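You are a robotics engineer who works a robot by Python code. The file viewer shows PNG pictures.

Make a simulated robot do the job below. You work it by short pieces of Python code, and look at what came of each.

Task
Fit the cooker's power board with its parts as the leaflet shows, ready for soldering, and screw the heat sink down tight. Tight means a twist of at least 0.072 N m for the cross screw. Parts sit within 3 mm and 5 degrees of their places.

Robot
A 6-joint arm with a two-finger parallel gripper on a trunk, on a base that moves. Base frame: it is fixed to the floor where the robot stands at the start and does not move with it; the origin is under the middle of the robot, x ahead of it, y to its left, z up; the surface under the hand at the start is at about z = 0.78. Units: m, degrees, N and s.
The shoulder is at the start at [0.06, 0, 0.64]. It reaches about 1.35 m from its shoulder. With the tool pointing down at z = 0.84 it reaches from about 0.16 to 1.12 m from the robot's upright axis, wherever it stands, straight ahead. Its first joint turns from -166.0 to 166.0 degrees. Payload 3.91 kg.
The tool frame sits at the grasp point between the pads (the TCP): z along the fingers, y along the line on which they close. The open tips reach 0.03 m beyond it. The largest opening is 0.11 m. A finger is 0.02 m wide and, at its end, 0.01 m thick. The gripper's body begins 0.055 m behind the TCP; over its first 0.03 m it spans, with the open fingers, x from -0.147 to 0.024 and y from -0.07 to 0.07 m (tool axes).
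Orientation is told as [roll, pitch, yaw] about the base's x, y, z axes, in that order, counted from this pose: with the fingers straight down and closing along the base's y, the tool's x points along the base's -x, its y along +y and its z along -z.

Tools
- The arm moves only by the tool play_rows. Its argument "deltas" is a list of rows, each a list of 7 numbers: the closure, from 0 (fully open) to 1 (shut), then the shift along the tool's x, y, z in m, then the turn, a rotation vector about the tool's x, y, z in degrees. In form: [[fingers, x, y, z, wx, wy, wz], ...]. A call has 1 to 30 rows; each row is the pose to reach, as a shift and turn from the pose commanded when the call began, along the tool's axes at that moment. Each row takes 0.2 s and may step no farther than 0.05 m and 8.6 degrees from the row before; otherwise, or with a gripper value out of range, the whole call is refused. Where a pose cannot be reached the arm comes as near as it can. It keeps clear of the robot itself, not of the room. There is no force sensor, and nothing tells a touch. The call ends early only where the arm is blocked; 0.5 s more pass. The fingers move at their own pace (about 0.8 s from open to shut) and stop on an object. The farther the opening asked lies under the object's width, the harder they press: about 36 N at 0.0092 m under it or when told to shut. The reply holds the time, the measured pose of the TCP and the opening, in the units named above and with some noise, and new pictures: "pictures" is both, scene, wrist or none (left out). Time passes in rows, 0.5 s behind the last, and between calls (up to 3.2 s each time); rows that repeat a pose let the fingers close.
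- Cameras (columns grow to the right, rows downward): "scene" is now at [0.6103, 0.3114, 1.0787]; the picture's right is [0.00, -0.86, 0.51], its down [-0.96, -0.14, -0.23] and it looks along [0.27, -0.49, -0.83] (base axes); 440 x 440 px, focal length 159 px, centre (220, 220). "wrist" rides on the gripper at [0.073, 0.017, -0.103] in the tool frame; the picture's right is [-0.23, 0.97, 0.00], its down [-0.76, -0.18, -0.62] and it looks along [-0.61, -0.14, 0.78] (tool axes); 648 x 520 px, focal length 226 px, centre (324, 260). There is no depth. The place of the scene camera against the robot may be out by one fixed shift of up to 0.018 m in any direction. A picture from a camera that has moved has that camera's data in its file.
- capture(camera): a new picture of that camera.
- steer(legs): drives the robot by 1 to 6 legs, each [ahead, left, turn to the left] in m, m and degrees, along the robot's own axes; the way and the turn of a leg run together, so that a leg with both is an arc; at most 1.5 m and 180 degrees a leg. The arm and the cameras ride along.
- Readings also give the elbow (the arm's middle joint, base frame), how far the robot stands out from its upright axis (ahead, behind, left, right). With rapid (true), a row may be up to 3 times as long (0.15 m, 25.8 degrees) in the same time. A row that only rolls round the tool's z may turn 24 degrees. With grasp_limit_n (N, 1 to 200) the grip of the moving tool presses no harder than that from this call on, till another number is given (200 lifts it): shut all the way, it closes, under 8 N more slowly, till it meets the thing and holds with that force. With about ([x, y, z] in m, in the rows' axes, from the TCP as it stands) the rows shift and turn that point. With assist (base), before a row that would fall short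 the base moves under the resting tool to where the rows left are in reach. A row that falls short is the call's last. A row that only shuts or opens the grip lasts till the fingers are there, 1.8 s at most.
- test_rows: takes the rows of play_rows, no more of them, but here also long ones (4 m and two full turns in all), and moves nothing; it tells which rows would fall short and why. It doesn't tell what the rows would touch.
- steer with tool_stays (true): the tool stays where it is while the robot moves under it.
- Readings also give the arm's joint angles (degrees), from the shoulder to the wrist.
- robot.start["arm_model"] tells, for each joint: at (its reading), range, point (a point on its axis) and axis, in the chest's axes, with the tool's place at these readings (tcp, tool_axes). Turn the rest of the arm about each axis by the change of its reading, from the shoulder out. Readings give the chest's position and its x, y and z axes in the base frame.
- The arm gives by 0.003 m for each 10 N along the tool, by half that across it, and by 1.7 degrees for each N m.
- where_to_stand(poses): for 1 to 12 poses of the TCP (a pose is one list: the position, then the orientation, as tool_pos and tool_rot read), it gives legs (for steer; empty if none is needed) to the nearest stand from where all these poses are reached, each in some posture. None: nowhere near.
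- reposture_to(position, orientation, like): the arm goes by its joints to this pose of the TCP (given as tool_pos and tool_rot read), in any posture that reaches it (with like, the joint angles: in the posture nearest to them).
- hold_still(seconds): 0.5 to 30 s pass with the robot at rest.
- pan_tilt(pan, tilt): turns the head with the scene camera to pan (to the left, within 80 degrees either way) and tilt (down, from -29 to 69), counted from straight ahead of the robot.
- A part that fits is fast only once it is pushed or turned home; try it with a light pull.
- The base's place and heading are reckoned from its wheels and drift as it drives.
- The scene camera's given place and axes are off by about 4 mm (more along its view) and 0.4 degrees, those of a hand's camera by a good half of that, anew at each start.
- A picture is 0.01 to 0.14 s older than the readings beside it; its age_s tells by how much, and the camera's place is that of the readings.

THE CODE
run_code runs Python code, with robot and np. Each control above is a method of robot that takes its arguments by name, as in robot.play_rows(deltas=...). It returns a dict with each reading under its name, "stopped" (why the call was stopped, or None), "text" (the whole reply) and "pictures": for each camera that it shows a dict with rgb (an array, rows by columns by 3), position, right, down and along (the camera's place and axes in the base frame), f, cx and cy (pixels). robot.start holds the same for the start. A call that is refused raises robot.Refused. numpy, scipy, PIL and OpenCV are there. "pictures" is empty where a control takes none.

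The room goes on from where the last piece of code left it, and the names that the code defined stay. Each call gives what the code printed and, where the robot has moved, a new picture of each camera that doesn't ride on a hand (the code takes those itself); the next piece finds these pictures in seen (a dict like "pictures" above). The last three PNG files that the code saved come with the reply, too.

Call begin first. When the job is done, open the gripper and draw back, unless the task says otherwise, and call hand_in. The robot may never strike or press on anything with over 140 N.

Request:
begin()

```text
The code runs in /workdir/runs/start0.
t: 0.0
tool_pos: [0.4723, 0.3617, 1.0332]
tool_rot: [-0.1, 0.0, 0.0]
width: 0.1095
joint angles: [-41.4, -4.9, 0.0, 99.1, 0.0, 85.7, 41.4]
elbow: [0.0589, -0.005, 1.2351]
robot x, y, heading: [0.0014, 0.0017, -0.0]
stands out: [0.62, 0.305, 0.432, 0.305]
chest position: [0.0607, 0.0001, 0.6403]
chest axes: [[1.0, 0.0, -0.0022], [0.0, 1.0, -0.0011], [0.0022, 0.0011, 1.0]]
head pan, tilt: [-30.7, -15.9]
at 0 s; pictures: scene
```

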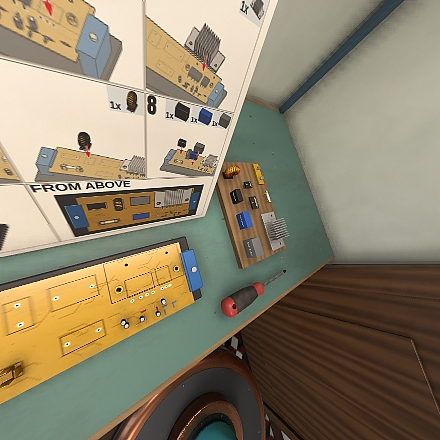

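```python
import json
from PIL import Image
def show(d, depth=0):
    for k,v in d.items():
        if k=='pictures':
            for c,p in v.items():
                print(c,{kk:(vv if kk!='rgb' else vv.shape) for kk,vv in p.items()})
        else: print(k,':',v)
show(robot.start)
r=robot.capture(camera='wrist')
show(r)
Image.fromarray(r['pictures']['wrist']['rgb']).resize((1296,1040),Image.LANCZOS).save('w.png')
Image.fromarray(robot.start['pictures']['scene']['rgb']).resize((1320,1320),Image.LANCZOS).save('s.png')
```

```text
stopped : None
text : t: 0.0
tool_pos: [0.4723, 0.3617, 1.0332]
tool_rot: [-0.1, 0.0, 0.0]
width: 0.1095
joint angles: [-41.4, -4.9, 0.0, 99.1, 0.0, 85.7, 41.4]
elbow: [0.0589, -0.005, 1.2351]
robot x, y, heading: [0.0014, 0.0017, -0.0]
stands out: [0.62, 0.305, 0.432, 0.305]
chest position: [0.0607, 0.0001, 0.6403]
chest axes: [[1.0, 0.0, -0.0022], [0.0, 1.0, -0.0011], [0.0022, 0.0011, 1.0]]
head pan, tilt: [-30.7, -15.9]
t : 0.0
tool_pos : [0.4723, 0.3617, 1.0332]
tool_rot : [-0.1, 0.0, 0.0]
width : 0.1095
joint angles : [-41.4, -4.9, 0.0, 99.1, 0.0, 85.7, 41.4]
elbow : [0.0589, -0.005, 1.2351]
robot x, y, heading : [0.0014, 0.0017, -0.0]
stands out : [0.62, 0.305, 0.432, 0.305]
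chest position : [0.0607, 0.0001, 0.6403]
chest axes : [[1.0, 0.0, -0.0022], [0.0, 1.0, -0.0011], [0.0022, 0.0011, 1.0]]
head pan, tilt : [-30.7, -15.9]
scene {'position': array([0.6103, 0.3114, 1.0787]), 'right': array([ 3.000e-04, -8.595e-01,  5.112e-01]), 'down': array([-0.9621, -0.1395, -0.2341]), 'along': array([ 0.2725, -0.4918, -0.827 ]), 'f': 158.7, 'cx': 220.0, 'cy': 220.0, 'age_s': 0.019, 'rgb': (440, 440, 3)}
wrist {'position': array([0.3982, 0.3794, 1.1365]), 'right': array([ 2.265e-01,  9.740e-01, -5.000e-04]), 'down': array([ 0.7619, -0.1769,  0.6232]), 'along': array([ 0.6069, -0.1415, -0.7821]), 'f': 226.4, 'cx': 324.0, 'cy': 260.0, 'age_s': 0.041, 'rgb': (520, 648, 3)}
arm_model : {'at': [-41.39, -4.86, 0.0, 99.1, -0.03, 85.68, 41.4], 'range': [[-164.0, 164.0], [-84.0, 118.0], [0.0, 0.0], [2.0, 147.0], [-164.0, 164.0], [-115.0, 115.0], [-172.0, 172.0]], 'point': [[-0.0011, -0.0005, -0.1493], [-0.0014, -0.0007, 0.0007], [-0.0131, -0.0109, 0.1778], [-0.0058, -0.0041, 0.5952], [0.1277, 0.1136, 0.6288], [0.4061, 0.359, 0.6022], [0.4064, 0.3591, 0.5322]], 'axis': [[0.0022, 0.0011, -1.0], [-0.6612, 0.7502, -0.0006], [0.0, 0.0, 0.0], [-0.6612, 0.7502, -0.0006], [0.7483, 0.6595, -0.0715], [-0.6613, 0.7502, -0.0012], [0.0036, 0.0017, -1.0]], 'slides': [False, False, False, False, False, False, False], 'tcp': [0.4068, 0.3593, 0.3972], 'tool_axes': [[-1.0, 0.0002, -0.0036], [0.0002, 1.0, 0.0017], [0.0036, 0.0017, -1.0]]}
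stopped : None
text : taken
taken : 
wrist {'position': array([0.3982, 0.3794, 1.1365]), 'right': array([ 2.265e-01,  9.740e-01, -5.000e-04]), 'down': array([ 0.7619, -0.1769,  0.6232]), 'along': array([ 0.6069, -0.1415, -0.7821]), 'f': 226.4, 'cx': 324.0, 'cy': 260.0, 'age_s': 0.041, 'rgb': (520, 648, 3)}
at 0 s; pictures: w.png, s.png
```

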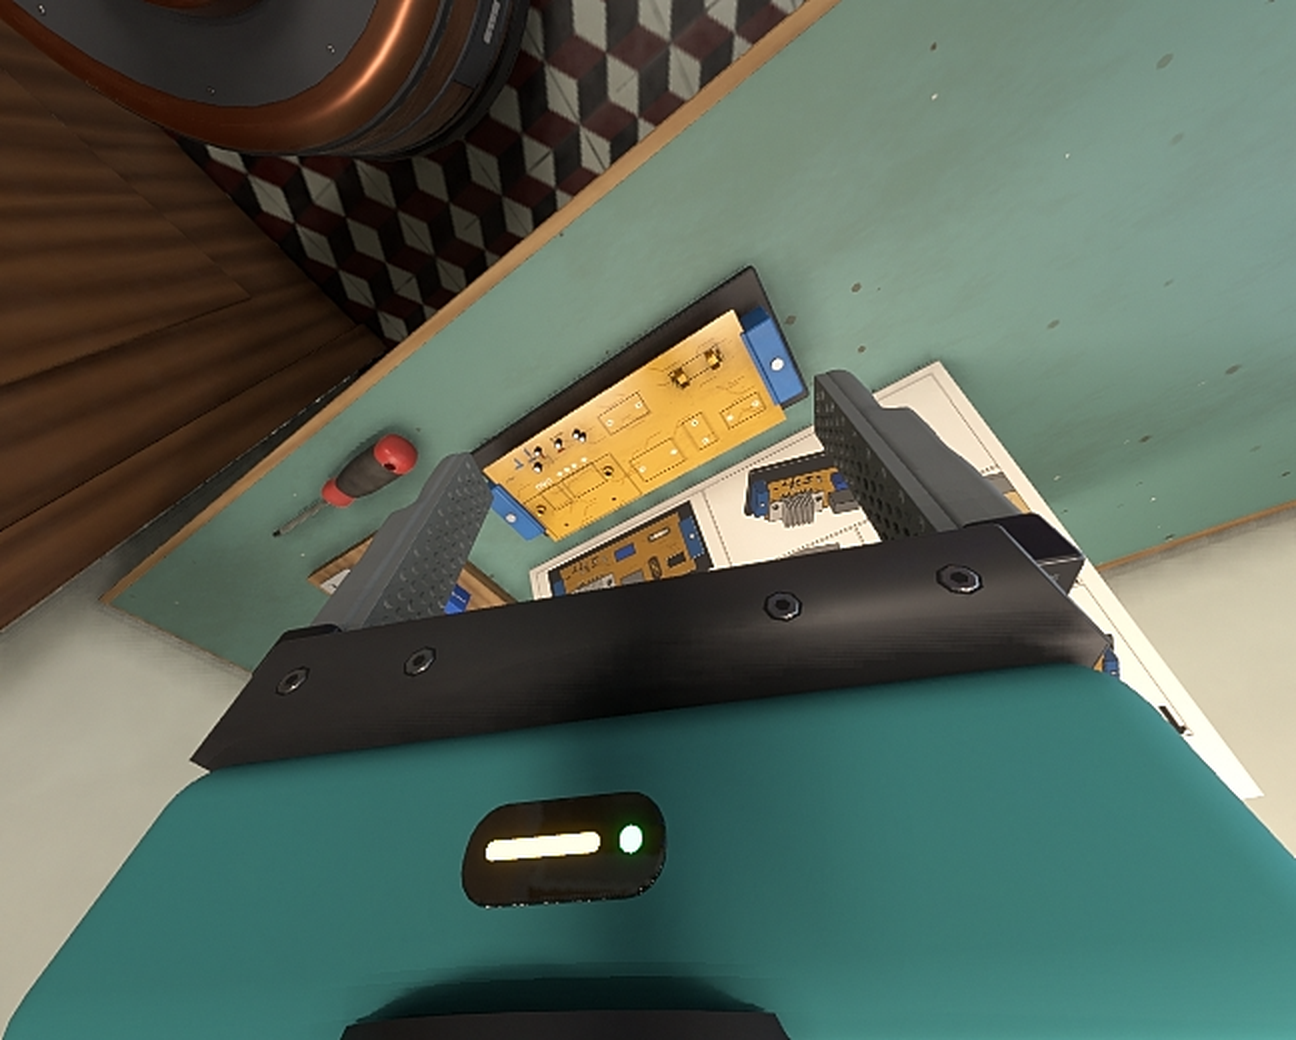

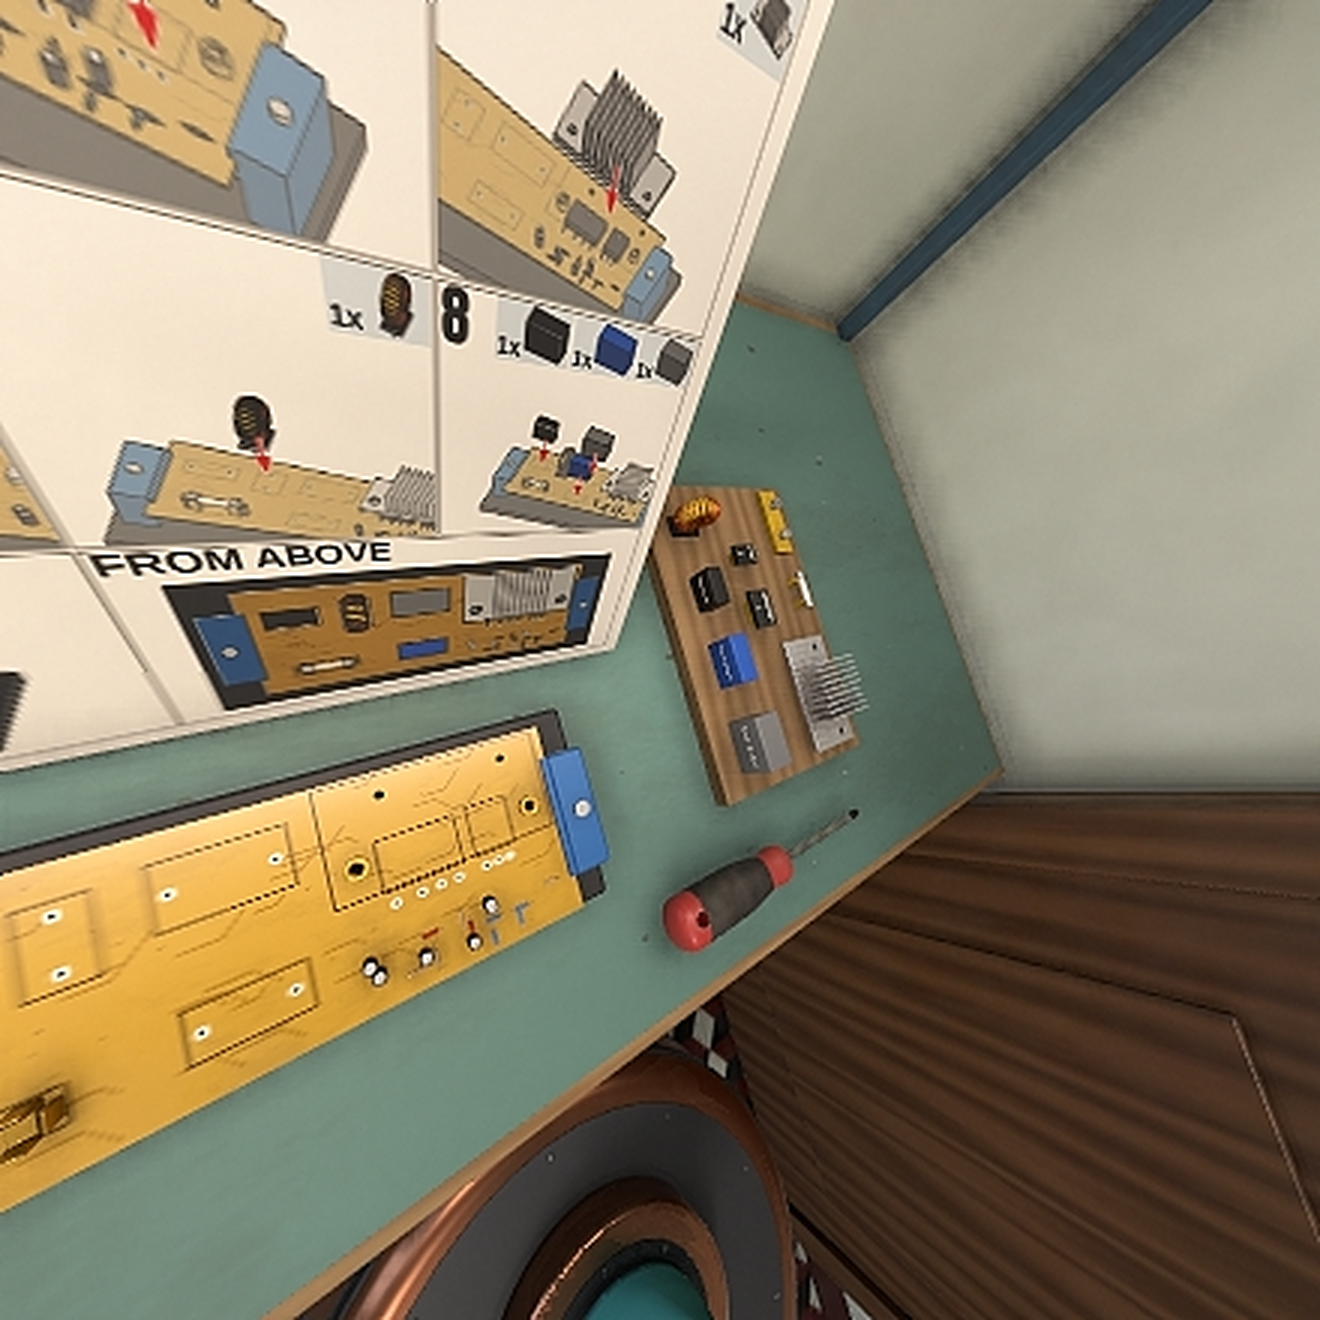

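```python
import cv2
from scipy.spatial.transform import Rotation as Rot
def ray(p,u,v):
    d=p['along']+p['right']*(u-p['cx'])/p['f']+p['down']*(v-p['cy'])/p['f']
    return d/np.linalg.norm(d)
def hit(p,u,v,z):
    d=ray(p,u,v); o=np.array(p['position']); return o+d*(z-o[2])/d[2]
def proj(p,X):
    X=np.asarray(X,float)-p['position']
    a=X@p['along']
    return np.stack([p['cx']+p['f']*(X@p['right'])/a, p['cy']+p['f']*(X@p['down'])/a],-1)
def ortho(p,z,x0,x1,y0,y1,res=0.001,grid=0.05):
    xs=np.arange(x1,x0,-res); ys=np.arange(y1,y0,-res)
    Y,X=np.meshgrid(ys,xs)
    P=np.stack([X,Y,np.full_like(X,z)],-1)
    uv=proj(p,P).astype(np.float32)
    a=(P-p['position'])@p['along']
    uv[a<=0]=-100
    im=cv2.remap(p['rgb'],uv[...,0]-0.5,uv[...,1]-0.5,cv2.INTER_CUBIC).copy()
    if grid:
        for x in np.arange(np.ceil(x0/grid)*grid,x1,grid):
            r_=int(round((x1-x)/res)); cv2.line(im,(0,r_),(12,r_),(255,0,0),1); cv2.putText(im,'%.2f'%x,(14,r_+4),0,0.4,(255,0,0),1)
        for y in np.arange(np.ceil(y0/grid)*grid,y1,grid):
            c_=int(round((y1-y)/res)); cv2.line(im,(c_,0),(c_,12),(255,0,0),1); cv2.putText(im,'%.2f'%y,(c_-14,24),0,0.4,(255,0,0),1)
    return im
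def save(im,name): Image.fromarray(im).save(name)
s0=robot.start['pictures']['scene']; w0=r['pictures']['wrist']
save(ortho(s0,0.78,0.1,1.2,-0.5,0.8,0.001,0.1),'a.png')
save(ortho(w0,0.78,0.1,1.2,-0.5,0.8,0.001,0.1),'b.png')
```

```text
at 0 s; pictures: a.png, b.png
```

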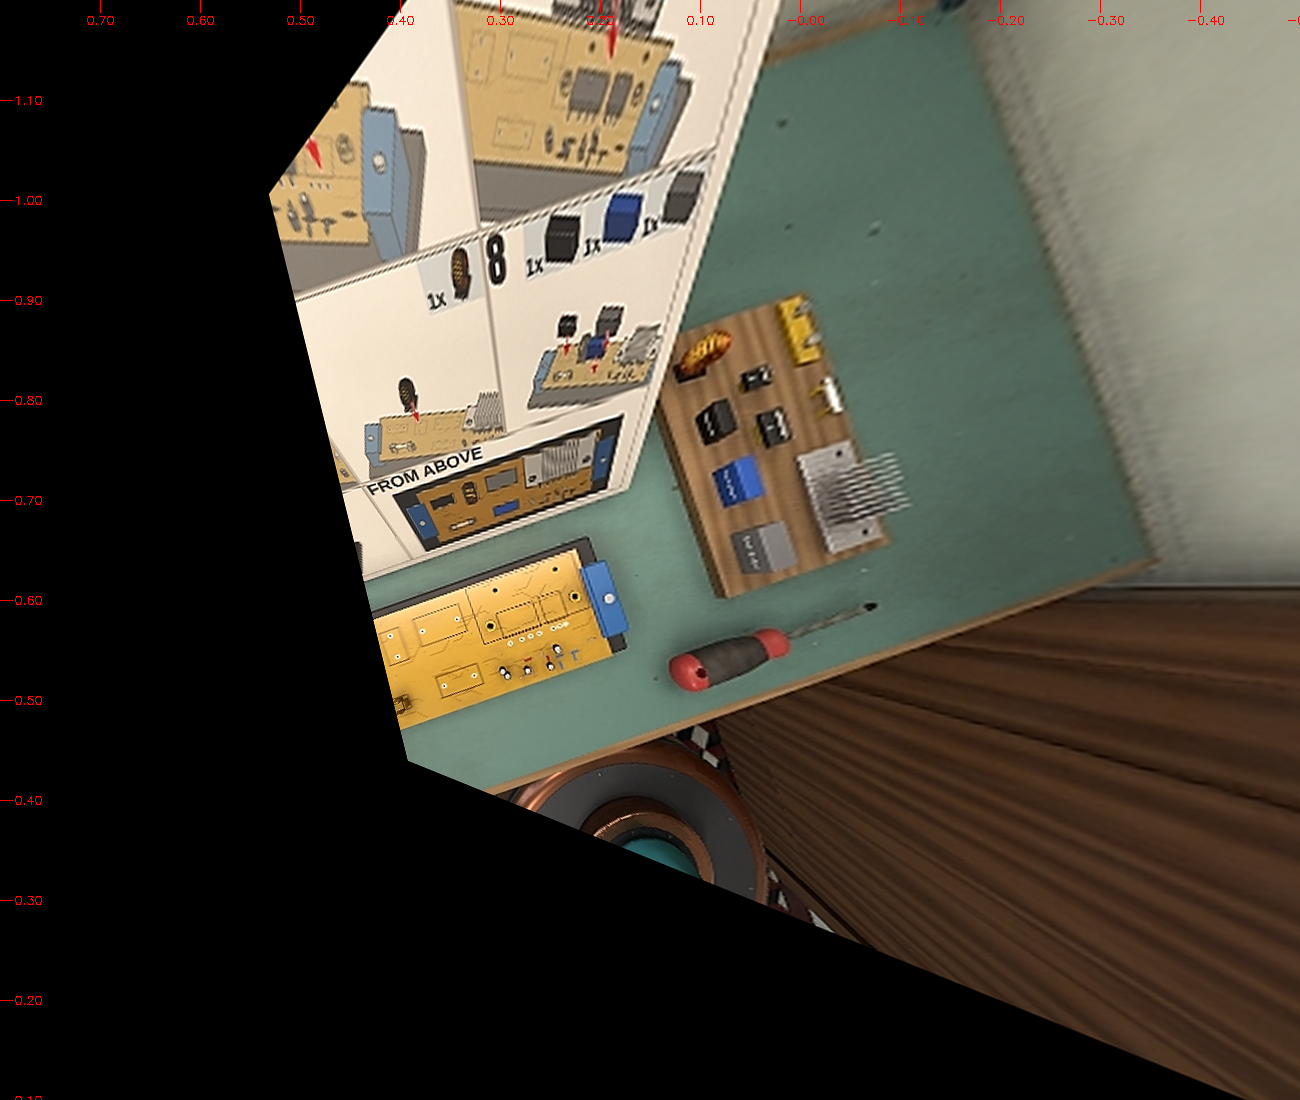

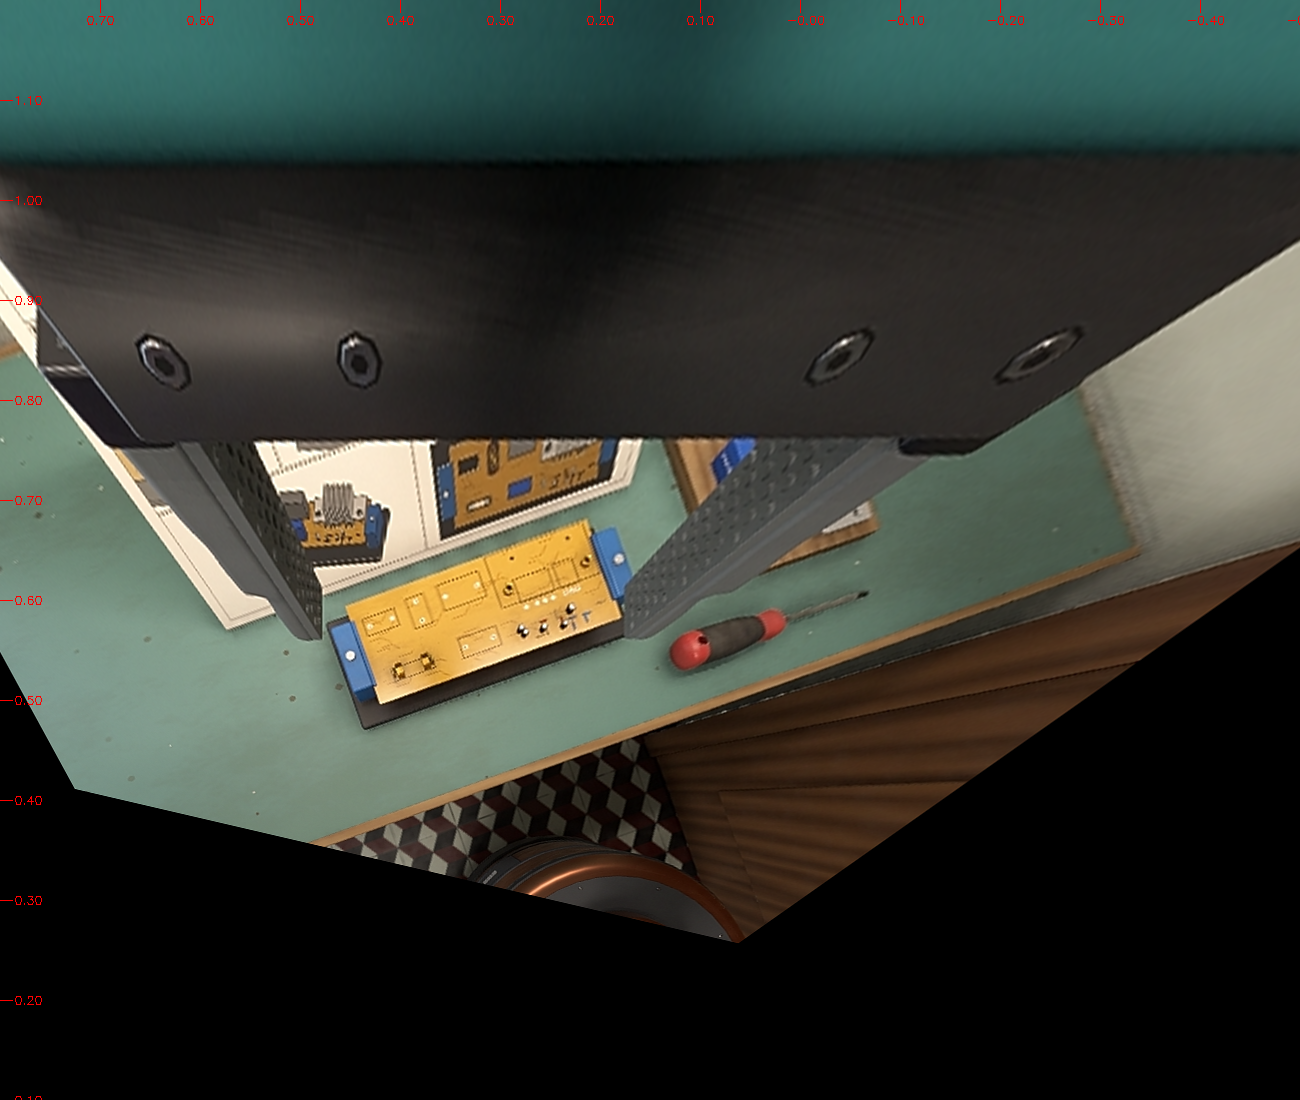

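```python
r=robot.pan_tilt(pan=0,tilt=-29)
show(r)
s1=r['pictures']['scene']
Image.fromarray(s1['rgb']).resize((1320,1320),Image.LANCZOS).save('s.png')
```

```text
stopped : None
text : t: 1.4
tool_pos: [0.4724, 0.3617, 1.0329]
tool_rot: [-0.2, 0.1, 0.0]
width: 0.1095
joint angles: [-41.4, -4.8, 0.0, 99.1, 0.0, 85.7, 41.4]
elbow: [0.0589, -0.005, 1.2351]
robot x, y, heading: [0.0014, 0.0017, -0.0]
stands out: [0.635, 0.305, 0.432, 0.305]
chest position: [0.0607, 0.0001, 0.6403]
chest axes: [[1.0, 0.0, -0.0022], [0.0, 1.0, -0.0011], [0.0022, 0.0011, 1.0]]
head pan, tilt: [0.0, -28.6]
t : 1.4
tool_pos : [0.4724, 0.3617, 1.0329]
tool_rot : [-0.2, 0.1, 0.0]
width : 0.1095
joint angles : [-41.4, -4.8, 0.0, 99.1, 0.0, 85.7, 41.4]
elbow : [0.0589, -0.005, 1.2351]
robot x, y, heading : [0.0014, 0.0017, -0.0]
stands out : [0.635, 0.305, 0.432, 0.305]
chest position : [0.0607, 0.0001, 0.6403]
chest axes : [[1.0, 0.0, -0.0022], [0.0, 1.0, -0.0011], [0.0022, 0.0011, 1.0]]
head pan, tilt : [0.0, -28.6]
scene {'position': array([0.6308, 0.3617, 1.0787]), 'right': array([-1.0e-04, -1.0e+00,  1.2e-03]), 'down': array([-8.788e-01, -4.000e-04, -4.771e-01]), 'along': array([ 0.4771, -0.0011, -0.8788]), 'f': 158.7, 'cx': 220.0, 'cy': 220.0, 'age_s': 0.045, 'rgb': (440, 440, 3)}
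at 1 s; pictures: scene, s.png
```

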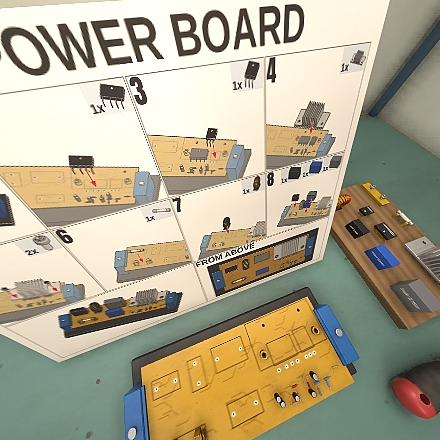

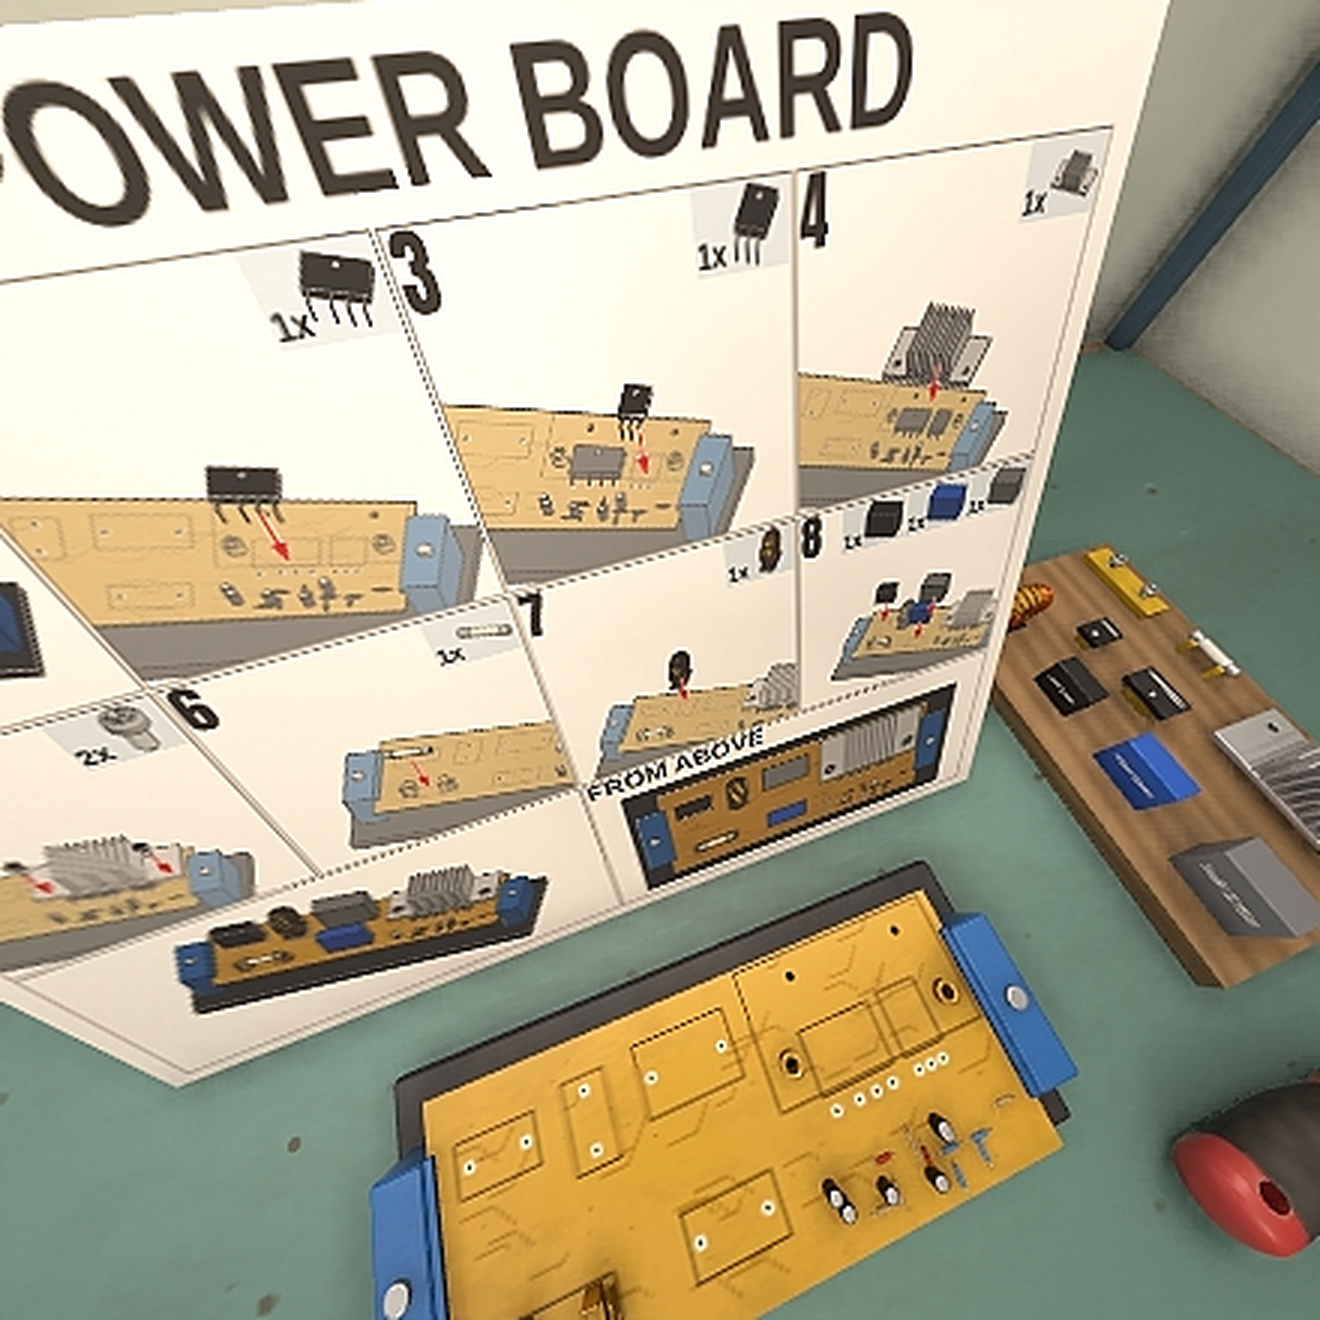

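```python
r=robot.pan_tilt(pan=25,tilt=-29)
s2=r['pictures']['scene']
print({k:v for k,v in s2.items() if k!='rgb'}, r['stands out'])
Image.fromarray(s2['rgb']).resize((1320,1320),Image.LANCZOS).save('s.png')
```

```text
{'position': array([0.6308, 0.3971, 1.0865]), 'right': array([-9.000e-04, -9.073e-01, -4.204e-01]), 'down': array([-0.8787,  0.2014, -0.4328]), 'along': array([ 0.4774,  0.369 , -0.7974]), 'f': 158.7, 'cx': 220.0, 'cy': 220.0, 'age_s': 0.035} [0.635, 0.305, 0.432, 0.305]
at 3 s; pictures: scene, s.png
```

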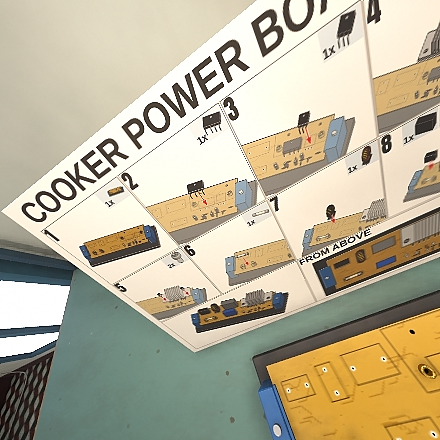

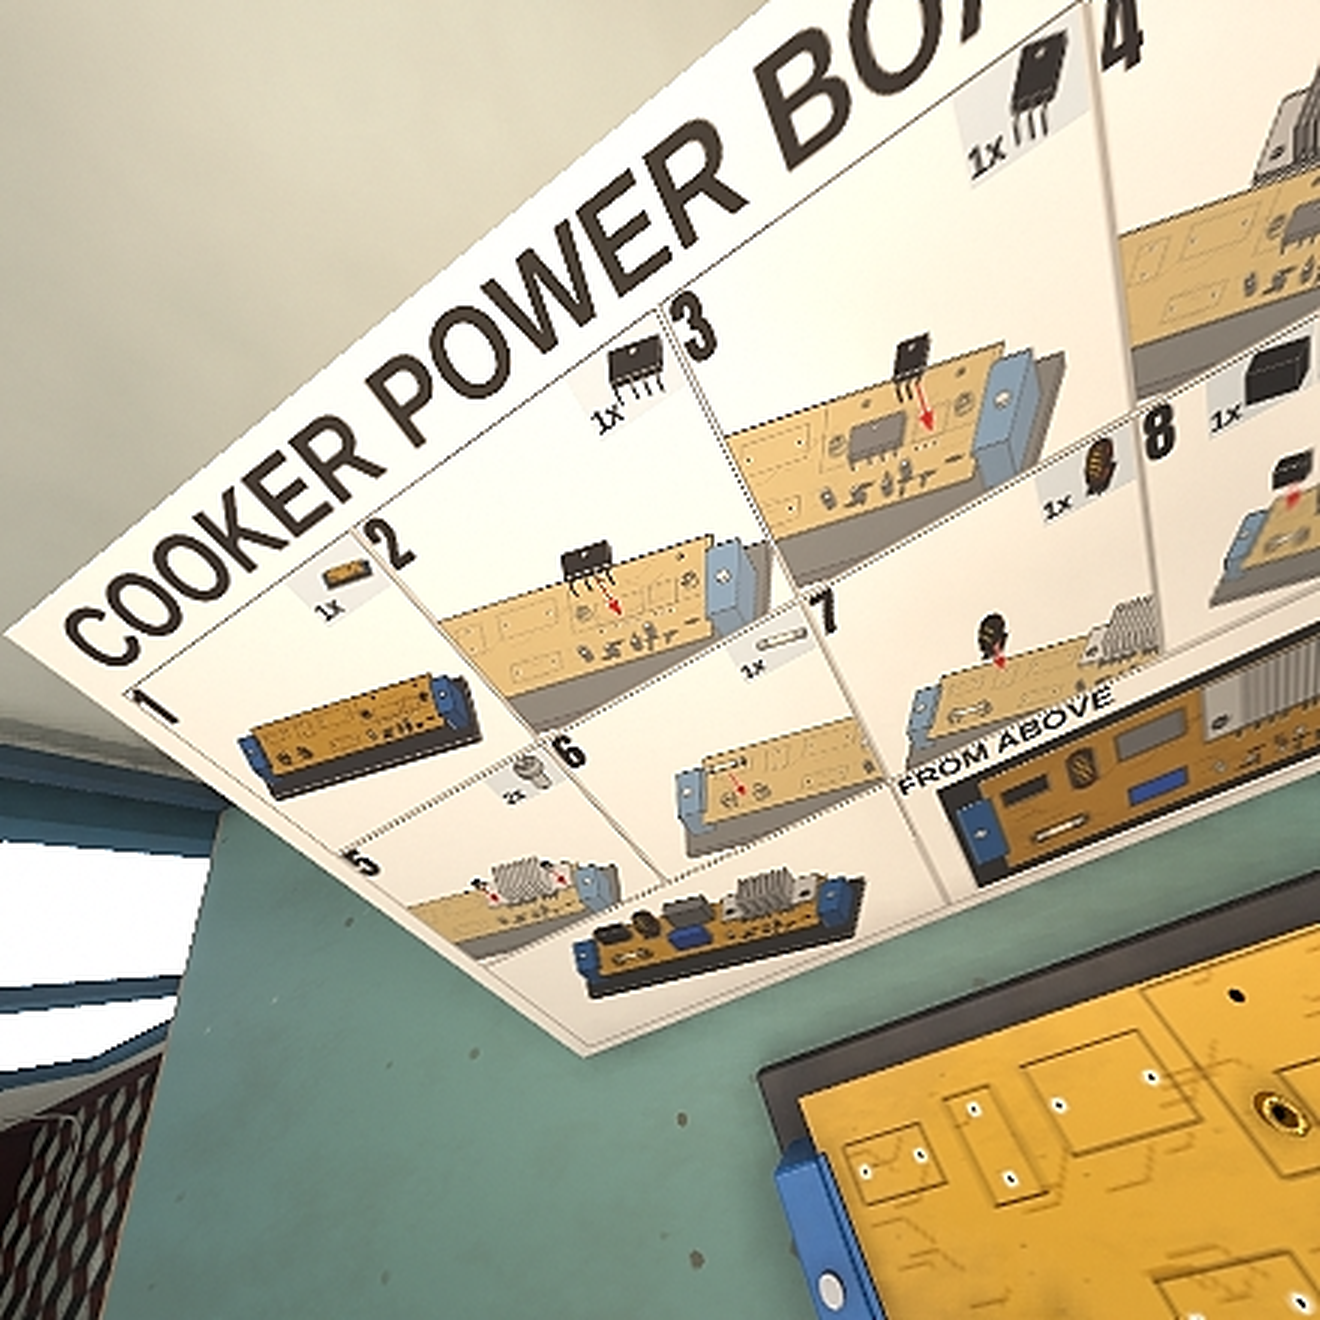

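```python
def tri(obs):
    A=np.zeros((3,3)); b=np.zeros(3)
    for p,u,v in obs:
        d=ray(p,u,v); M=np.eye(3)-np.outer(d,d); A+=M; b+=M@p['position']
    X=np.linalg.solve(A,b)
    return X,[np.round(proj(p,X)-[u,v],1) for p,u,v in obs]
np.set_printoptions(precision=4,suppress=True,linewidth=160)
print('BL',tri([(s1,178/3,1086/3),(s2,585/3,1056/3),(w0,937/2,361/2)]))
print('BR',tri([(s1,968/3,778/3),(s0,615/3,648/3),(w0,529/2,571/2)]))
print('3/4 top',tri([(s1,795/3,172/3),(s2,1088/3,3/3)]))
print('8 corner',tri([(s1,799/3,518/3),(s2,1135/3,410/3),(s0,437/3,278/3)]))
print('2/3 top',tri([(s1,374/3,229/3),(s2,660/3,307/3)]))
print('board holes')
print(tri([(s1,790/3,976/3),(s2,1237/3,996/3),(s0,379/3,795/3),(w0,614/2,499/2)]))
print(tri([(s1,894/3,931/3),(s0,500/3,758/3),(w0,567/2,525/2)]))
print(tri([(s1,1016/3,997/3),(s0,582/3,807/3),(w0,511/2,519/2)]))
print(tri([(s1,396/3,1299/3),(s2,831/3,1286/3),(w0,777/2,365/2)]))
```

```text
BL (array([0.5644, 0.5709, 0.8005]), [array([4.3, 0.6]), array([2.2, 0.3]), array([6.4, 1. ])])
BR (array([0.7068, 0.1759, 0.7908]), [array([-1. , -0.6]), array([0.3, 0.9]), array([-0.1,  0.4])])
3/4 top (array([0.7885, 0.3293, 1.0333]), [array([-0.5,  1.5]), array([ 0.7, -2.3])])
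8 corner (array([0.7511, 0.3145, 0.9596]), [array([-0.2, -0.5]), array([ 0.5, -0.2]), array([-0.1,  0.7])])
2/3 top (array([0.7573, 0.4216, 1.0337]), [array([0.1, 1.1]), array([-0.1, -0.9])])
board holes
(array([0.6086, 0.304 , 0.8302]), [array([0.5, 0.1]), array([-1. , -0.9]), array([1.9, 1.2]), array([1.7, 0.2])])
(array([0.6267, 0.2547, 0.8289]), [array([-0.2, -0.8]), array([0.9, 1. ]), array([0.8, 0. ])])
(array([0.603 , 0.2139, 0.838 ]), [array([-0.7, -0.9]), array([0.6, 0.8]), array([0.4, 0.1])])
(array([0.5212, 0.4441, 0.8414]), [array([ 4. , -0.1]), array([2.8, 0.9]), array([ 5.1, -0.1])])
at 3 s; pictures: none, as the robot has not moved
```

```python
R0=np.diag([-1.,1,-1])
def Rof(rot): return Rot.from_euler('xyz',rot,degrees=True).as_matrix()@R0
def rotof(R): return Rot.from_matrix(R@R0).as_euler('xyz',degrees=True)
class S: pass
st=S(); st.p=np.array([0.4723,0.3617,1.033]); st.R=Rof([-0.1,0.05,0]); st.g=0.0; st.last=r
LOG=[]
def brief(r):
    print('t',r['t'],'pos',r['tool_pos'],'rot',r['tool_rot'],'w',r['width'],'q',r['joint angles'],'stop',r['stopped'])
def rows_for(poses,gs):
    rows=[]
    for (p,R),g in zip(poses,gs):
        d=st.R.T@(np.array(p)-st.p); w=Rot.from_matrix(st.R.T@R).as_rotvec(degrees=True)
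        rows.append([float(g)]+[float(x) for x in d]+[float(x) for x in w])
    return rows
def play(poses,gs=None,**kw):
    if gs is None: gs=[st.g]*len(poses)
    r=None
    for i in range(0,len(poses),30):
        ps=poses[i:i+30]; g=gs[i:i+30]
        r=robot.play_rows(deltas=rows_for(ps,g),**kw)
        st.last=r; st.g=g[-1]
        if r['stopped']:
            print('STOPPED',r['text']); st.p=np.array(r['tool_pos']); st.R=Rof(r['tool_rot']); return r
        st.p=np.array(ps[-1][0],float); st.R=ps[-1][1].copy()
    return r
def interp(p0,Ra,p1,Rb,step=0.02,astep=6):
    w=Rot.from_matrix(Rb@Ra.T).as_rotvec()
    n=int(max(1,np.ceil(np.linalg.norm(np.array(p1)-p0)/step),np.ceil(np.degrees(np.linalg.norm(w))/astep)))
    return [(p0+(np.array(p1)-p0)*k/n, Rot.from_rotvec(w*k/n).as_matrix()@Ra) for k in range(1,n+1)]
def goto(p=None,R=None,g=None,step=0.02,astep=6,hold=1,**kw):
    p=st.p if p is None else np.array(p,float); R=st.R if R is None else R
    if g is not None: st.g=g
    ps=interp(st.p,st.R,p,R,step,astep); ps+= [ps[-1]]*hold
    return play(ps,**kw)
def down(yaw): return Rof([0,0,yaw])
r=goto([0.43,0.30,1.033],down(19),pictures='both')
brief(r); print(r['text'])
for c,p in r['pictures'].items(): print(c,{k:v for k,v in p.items() if k!='rgb'})
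```

```text
t 4.5 pos [0.4297, 0.2999, 1.0326] rot [0.0, 0.1, 18.9] w 0.1095 q [-39.2, -11.7, 0.0, 105.5, 0.0, 86.3, 20.3] stop None
t: 4.5
tool_pos: [0.4297, 0.2999, 1.0326]
tool_rot: [0.0, 0.1, 18.9]
width: 0.1095
joint angles: [-39.2, -11.7, 0.0, 105.5, 0.0, 86.3, 20.3]
elbow: [0.002, -0.0479, 1.2321]
joints allow a turn about the tool's z of: [150.0, -190.0]
robot x, y, heading: [0.0014, 0.0017, -0.0]
stands out: [0.586, 0.305, 0.403, 0.305]
chest position: [0.0605, -0.0001, 0.6404]
chest axes: [[1.0, 0.0, -0.0018], [0.0, 1.0, -0.0007], [0.0018, 0.0007, 1.0]]
head pan, tilt: [25.0, -28.6]
scene {'position': array([0.5685, 0.3853, 1.0867]), 'right': array([ 0.2922, -0.8585, -0.4213]), 'down': array([-0.8973, -0.0938, -0.4314]), 'along': array([ 0.3308,  0.5041, -0.7978]), 'f': 158.7, 'cx': 220.0, 'cy': 220.0, 'age_s': 0.027}
wrist {'position': array([0.3543, 0.2939, 1.1358]), 'right': array([-0.1002,  0.995 , -0.0009]), 'down': array([0.7798, 0.0791, 0.6211]), 'along': array([ 0.618 ,  0.0615, -0.7838]), 'f': 226.4, 'cx': 324.0, 'cy': 260.0, 'age_s': 0.049}
at 5 s; pictures: scene
```

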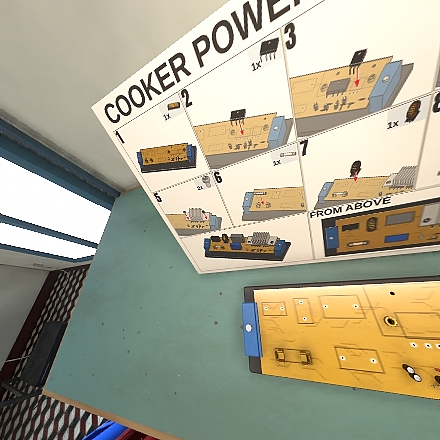

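```python
A0=np.radians(19.0)
Nv=np.array([np.cos(A0),np.sin(A0),0]); Tv=np.array([-np.sin(A0),np.cos(A0),0]); Zv=np.array([0,0,1.])
def W(n,t,z): return Nv*n+Tv*t+Zv*z
def toW(p): p=np.asarray(p); return np.stack([p@Nv,p@Tv,p[...,2]],-1)
VIEWS=[]
def snap(tag='',cams=('scene','wrist'),wait=0.5):
    rr=robot.hold_still(seconds=wait)
    out={}
    for c in cams:
        p=robot.capture(camera=c)['pictures'][c]
        p=dict(p); p['cam']=c; p['tool_pos']=np.array(rr['tool_pos']); p['tool_rot']=np.array(rr['tool_rot']); p['cmd_p']=st.p.copy(); p['cmd_R']=st.R.copy()
        p['pt']=rr['head pan, tilt']; p['width']=rr['width']; p['tag']=tag; p['q']=rr['joint angles']; p['id']=len(VIEWS)
        VIEWS.append(p); out[c]=p
    st.last=rr
    return out
def big(p,name,k=2,box=None):
    im=Image.fromarray(p['rgb'])
    if box: im=im.crop(box)
    im.resize((int(im.width*k),int(im.height*k)),Image.LANCZOS).save(name)
robot.pan_tilt(pan=0,tilt=-29)
LV=[]
for t in (0.26,0.15,0.04):
    r=goto(W(0.52,t,0.95),Rof([0,-20,19])); brief(r)
    v=snap('leaf'); LV.append(v)
for i,v in enumerate(LV): big(v['scene'],'l%d.png'%i,3); print(toW(v['scene']['position']))
```

```text
t 8.0 pos [0.4053, 0.4135, 0.9529] rot [0.0, -19.7, 18.7] w 0.1095 q [-54.6, -10.5, 0.0, 114.2, -13.2, 60.6, 40.7] stop None
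t 10.3 pos [0.4422, 0.3102, 0.9518] rot [0.3, -20.0, 18.8] w 0.1095 q [-42.4, -16.0, 0.0, 118.9, -9.0, 58.8, 26.9] stop None
t 12.5 pos [0.4758, 0.2054, 0.9511] rot [0.4, -20.0, 18.8] w 0.1095 q [-27.6, -19.2, 0.0, 121.4, -3.2, 57.9, 9.9] stop None
[0.6517 0.2601 1.0493]
[0.6528 0.1492 1.0495]
[0.6514 0.0386 1.0492]
at 13 s; pictures: scene, l0.png, l1.png, l2.png
```

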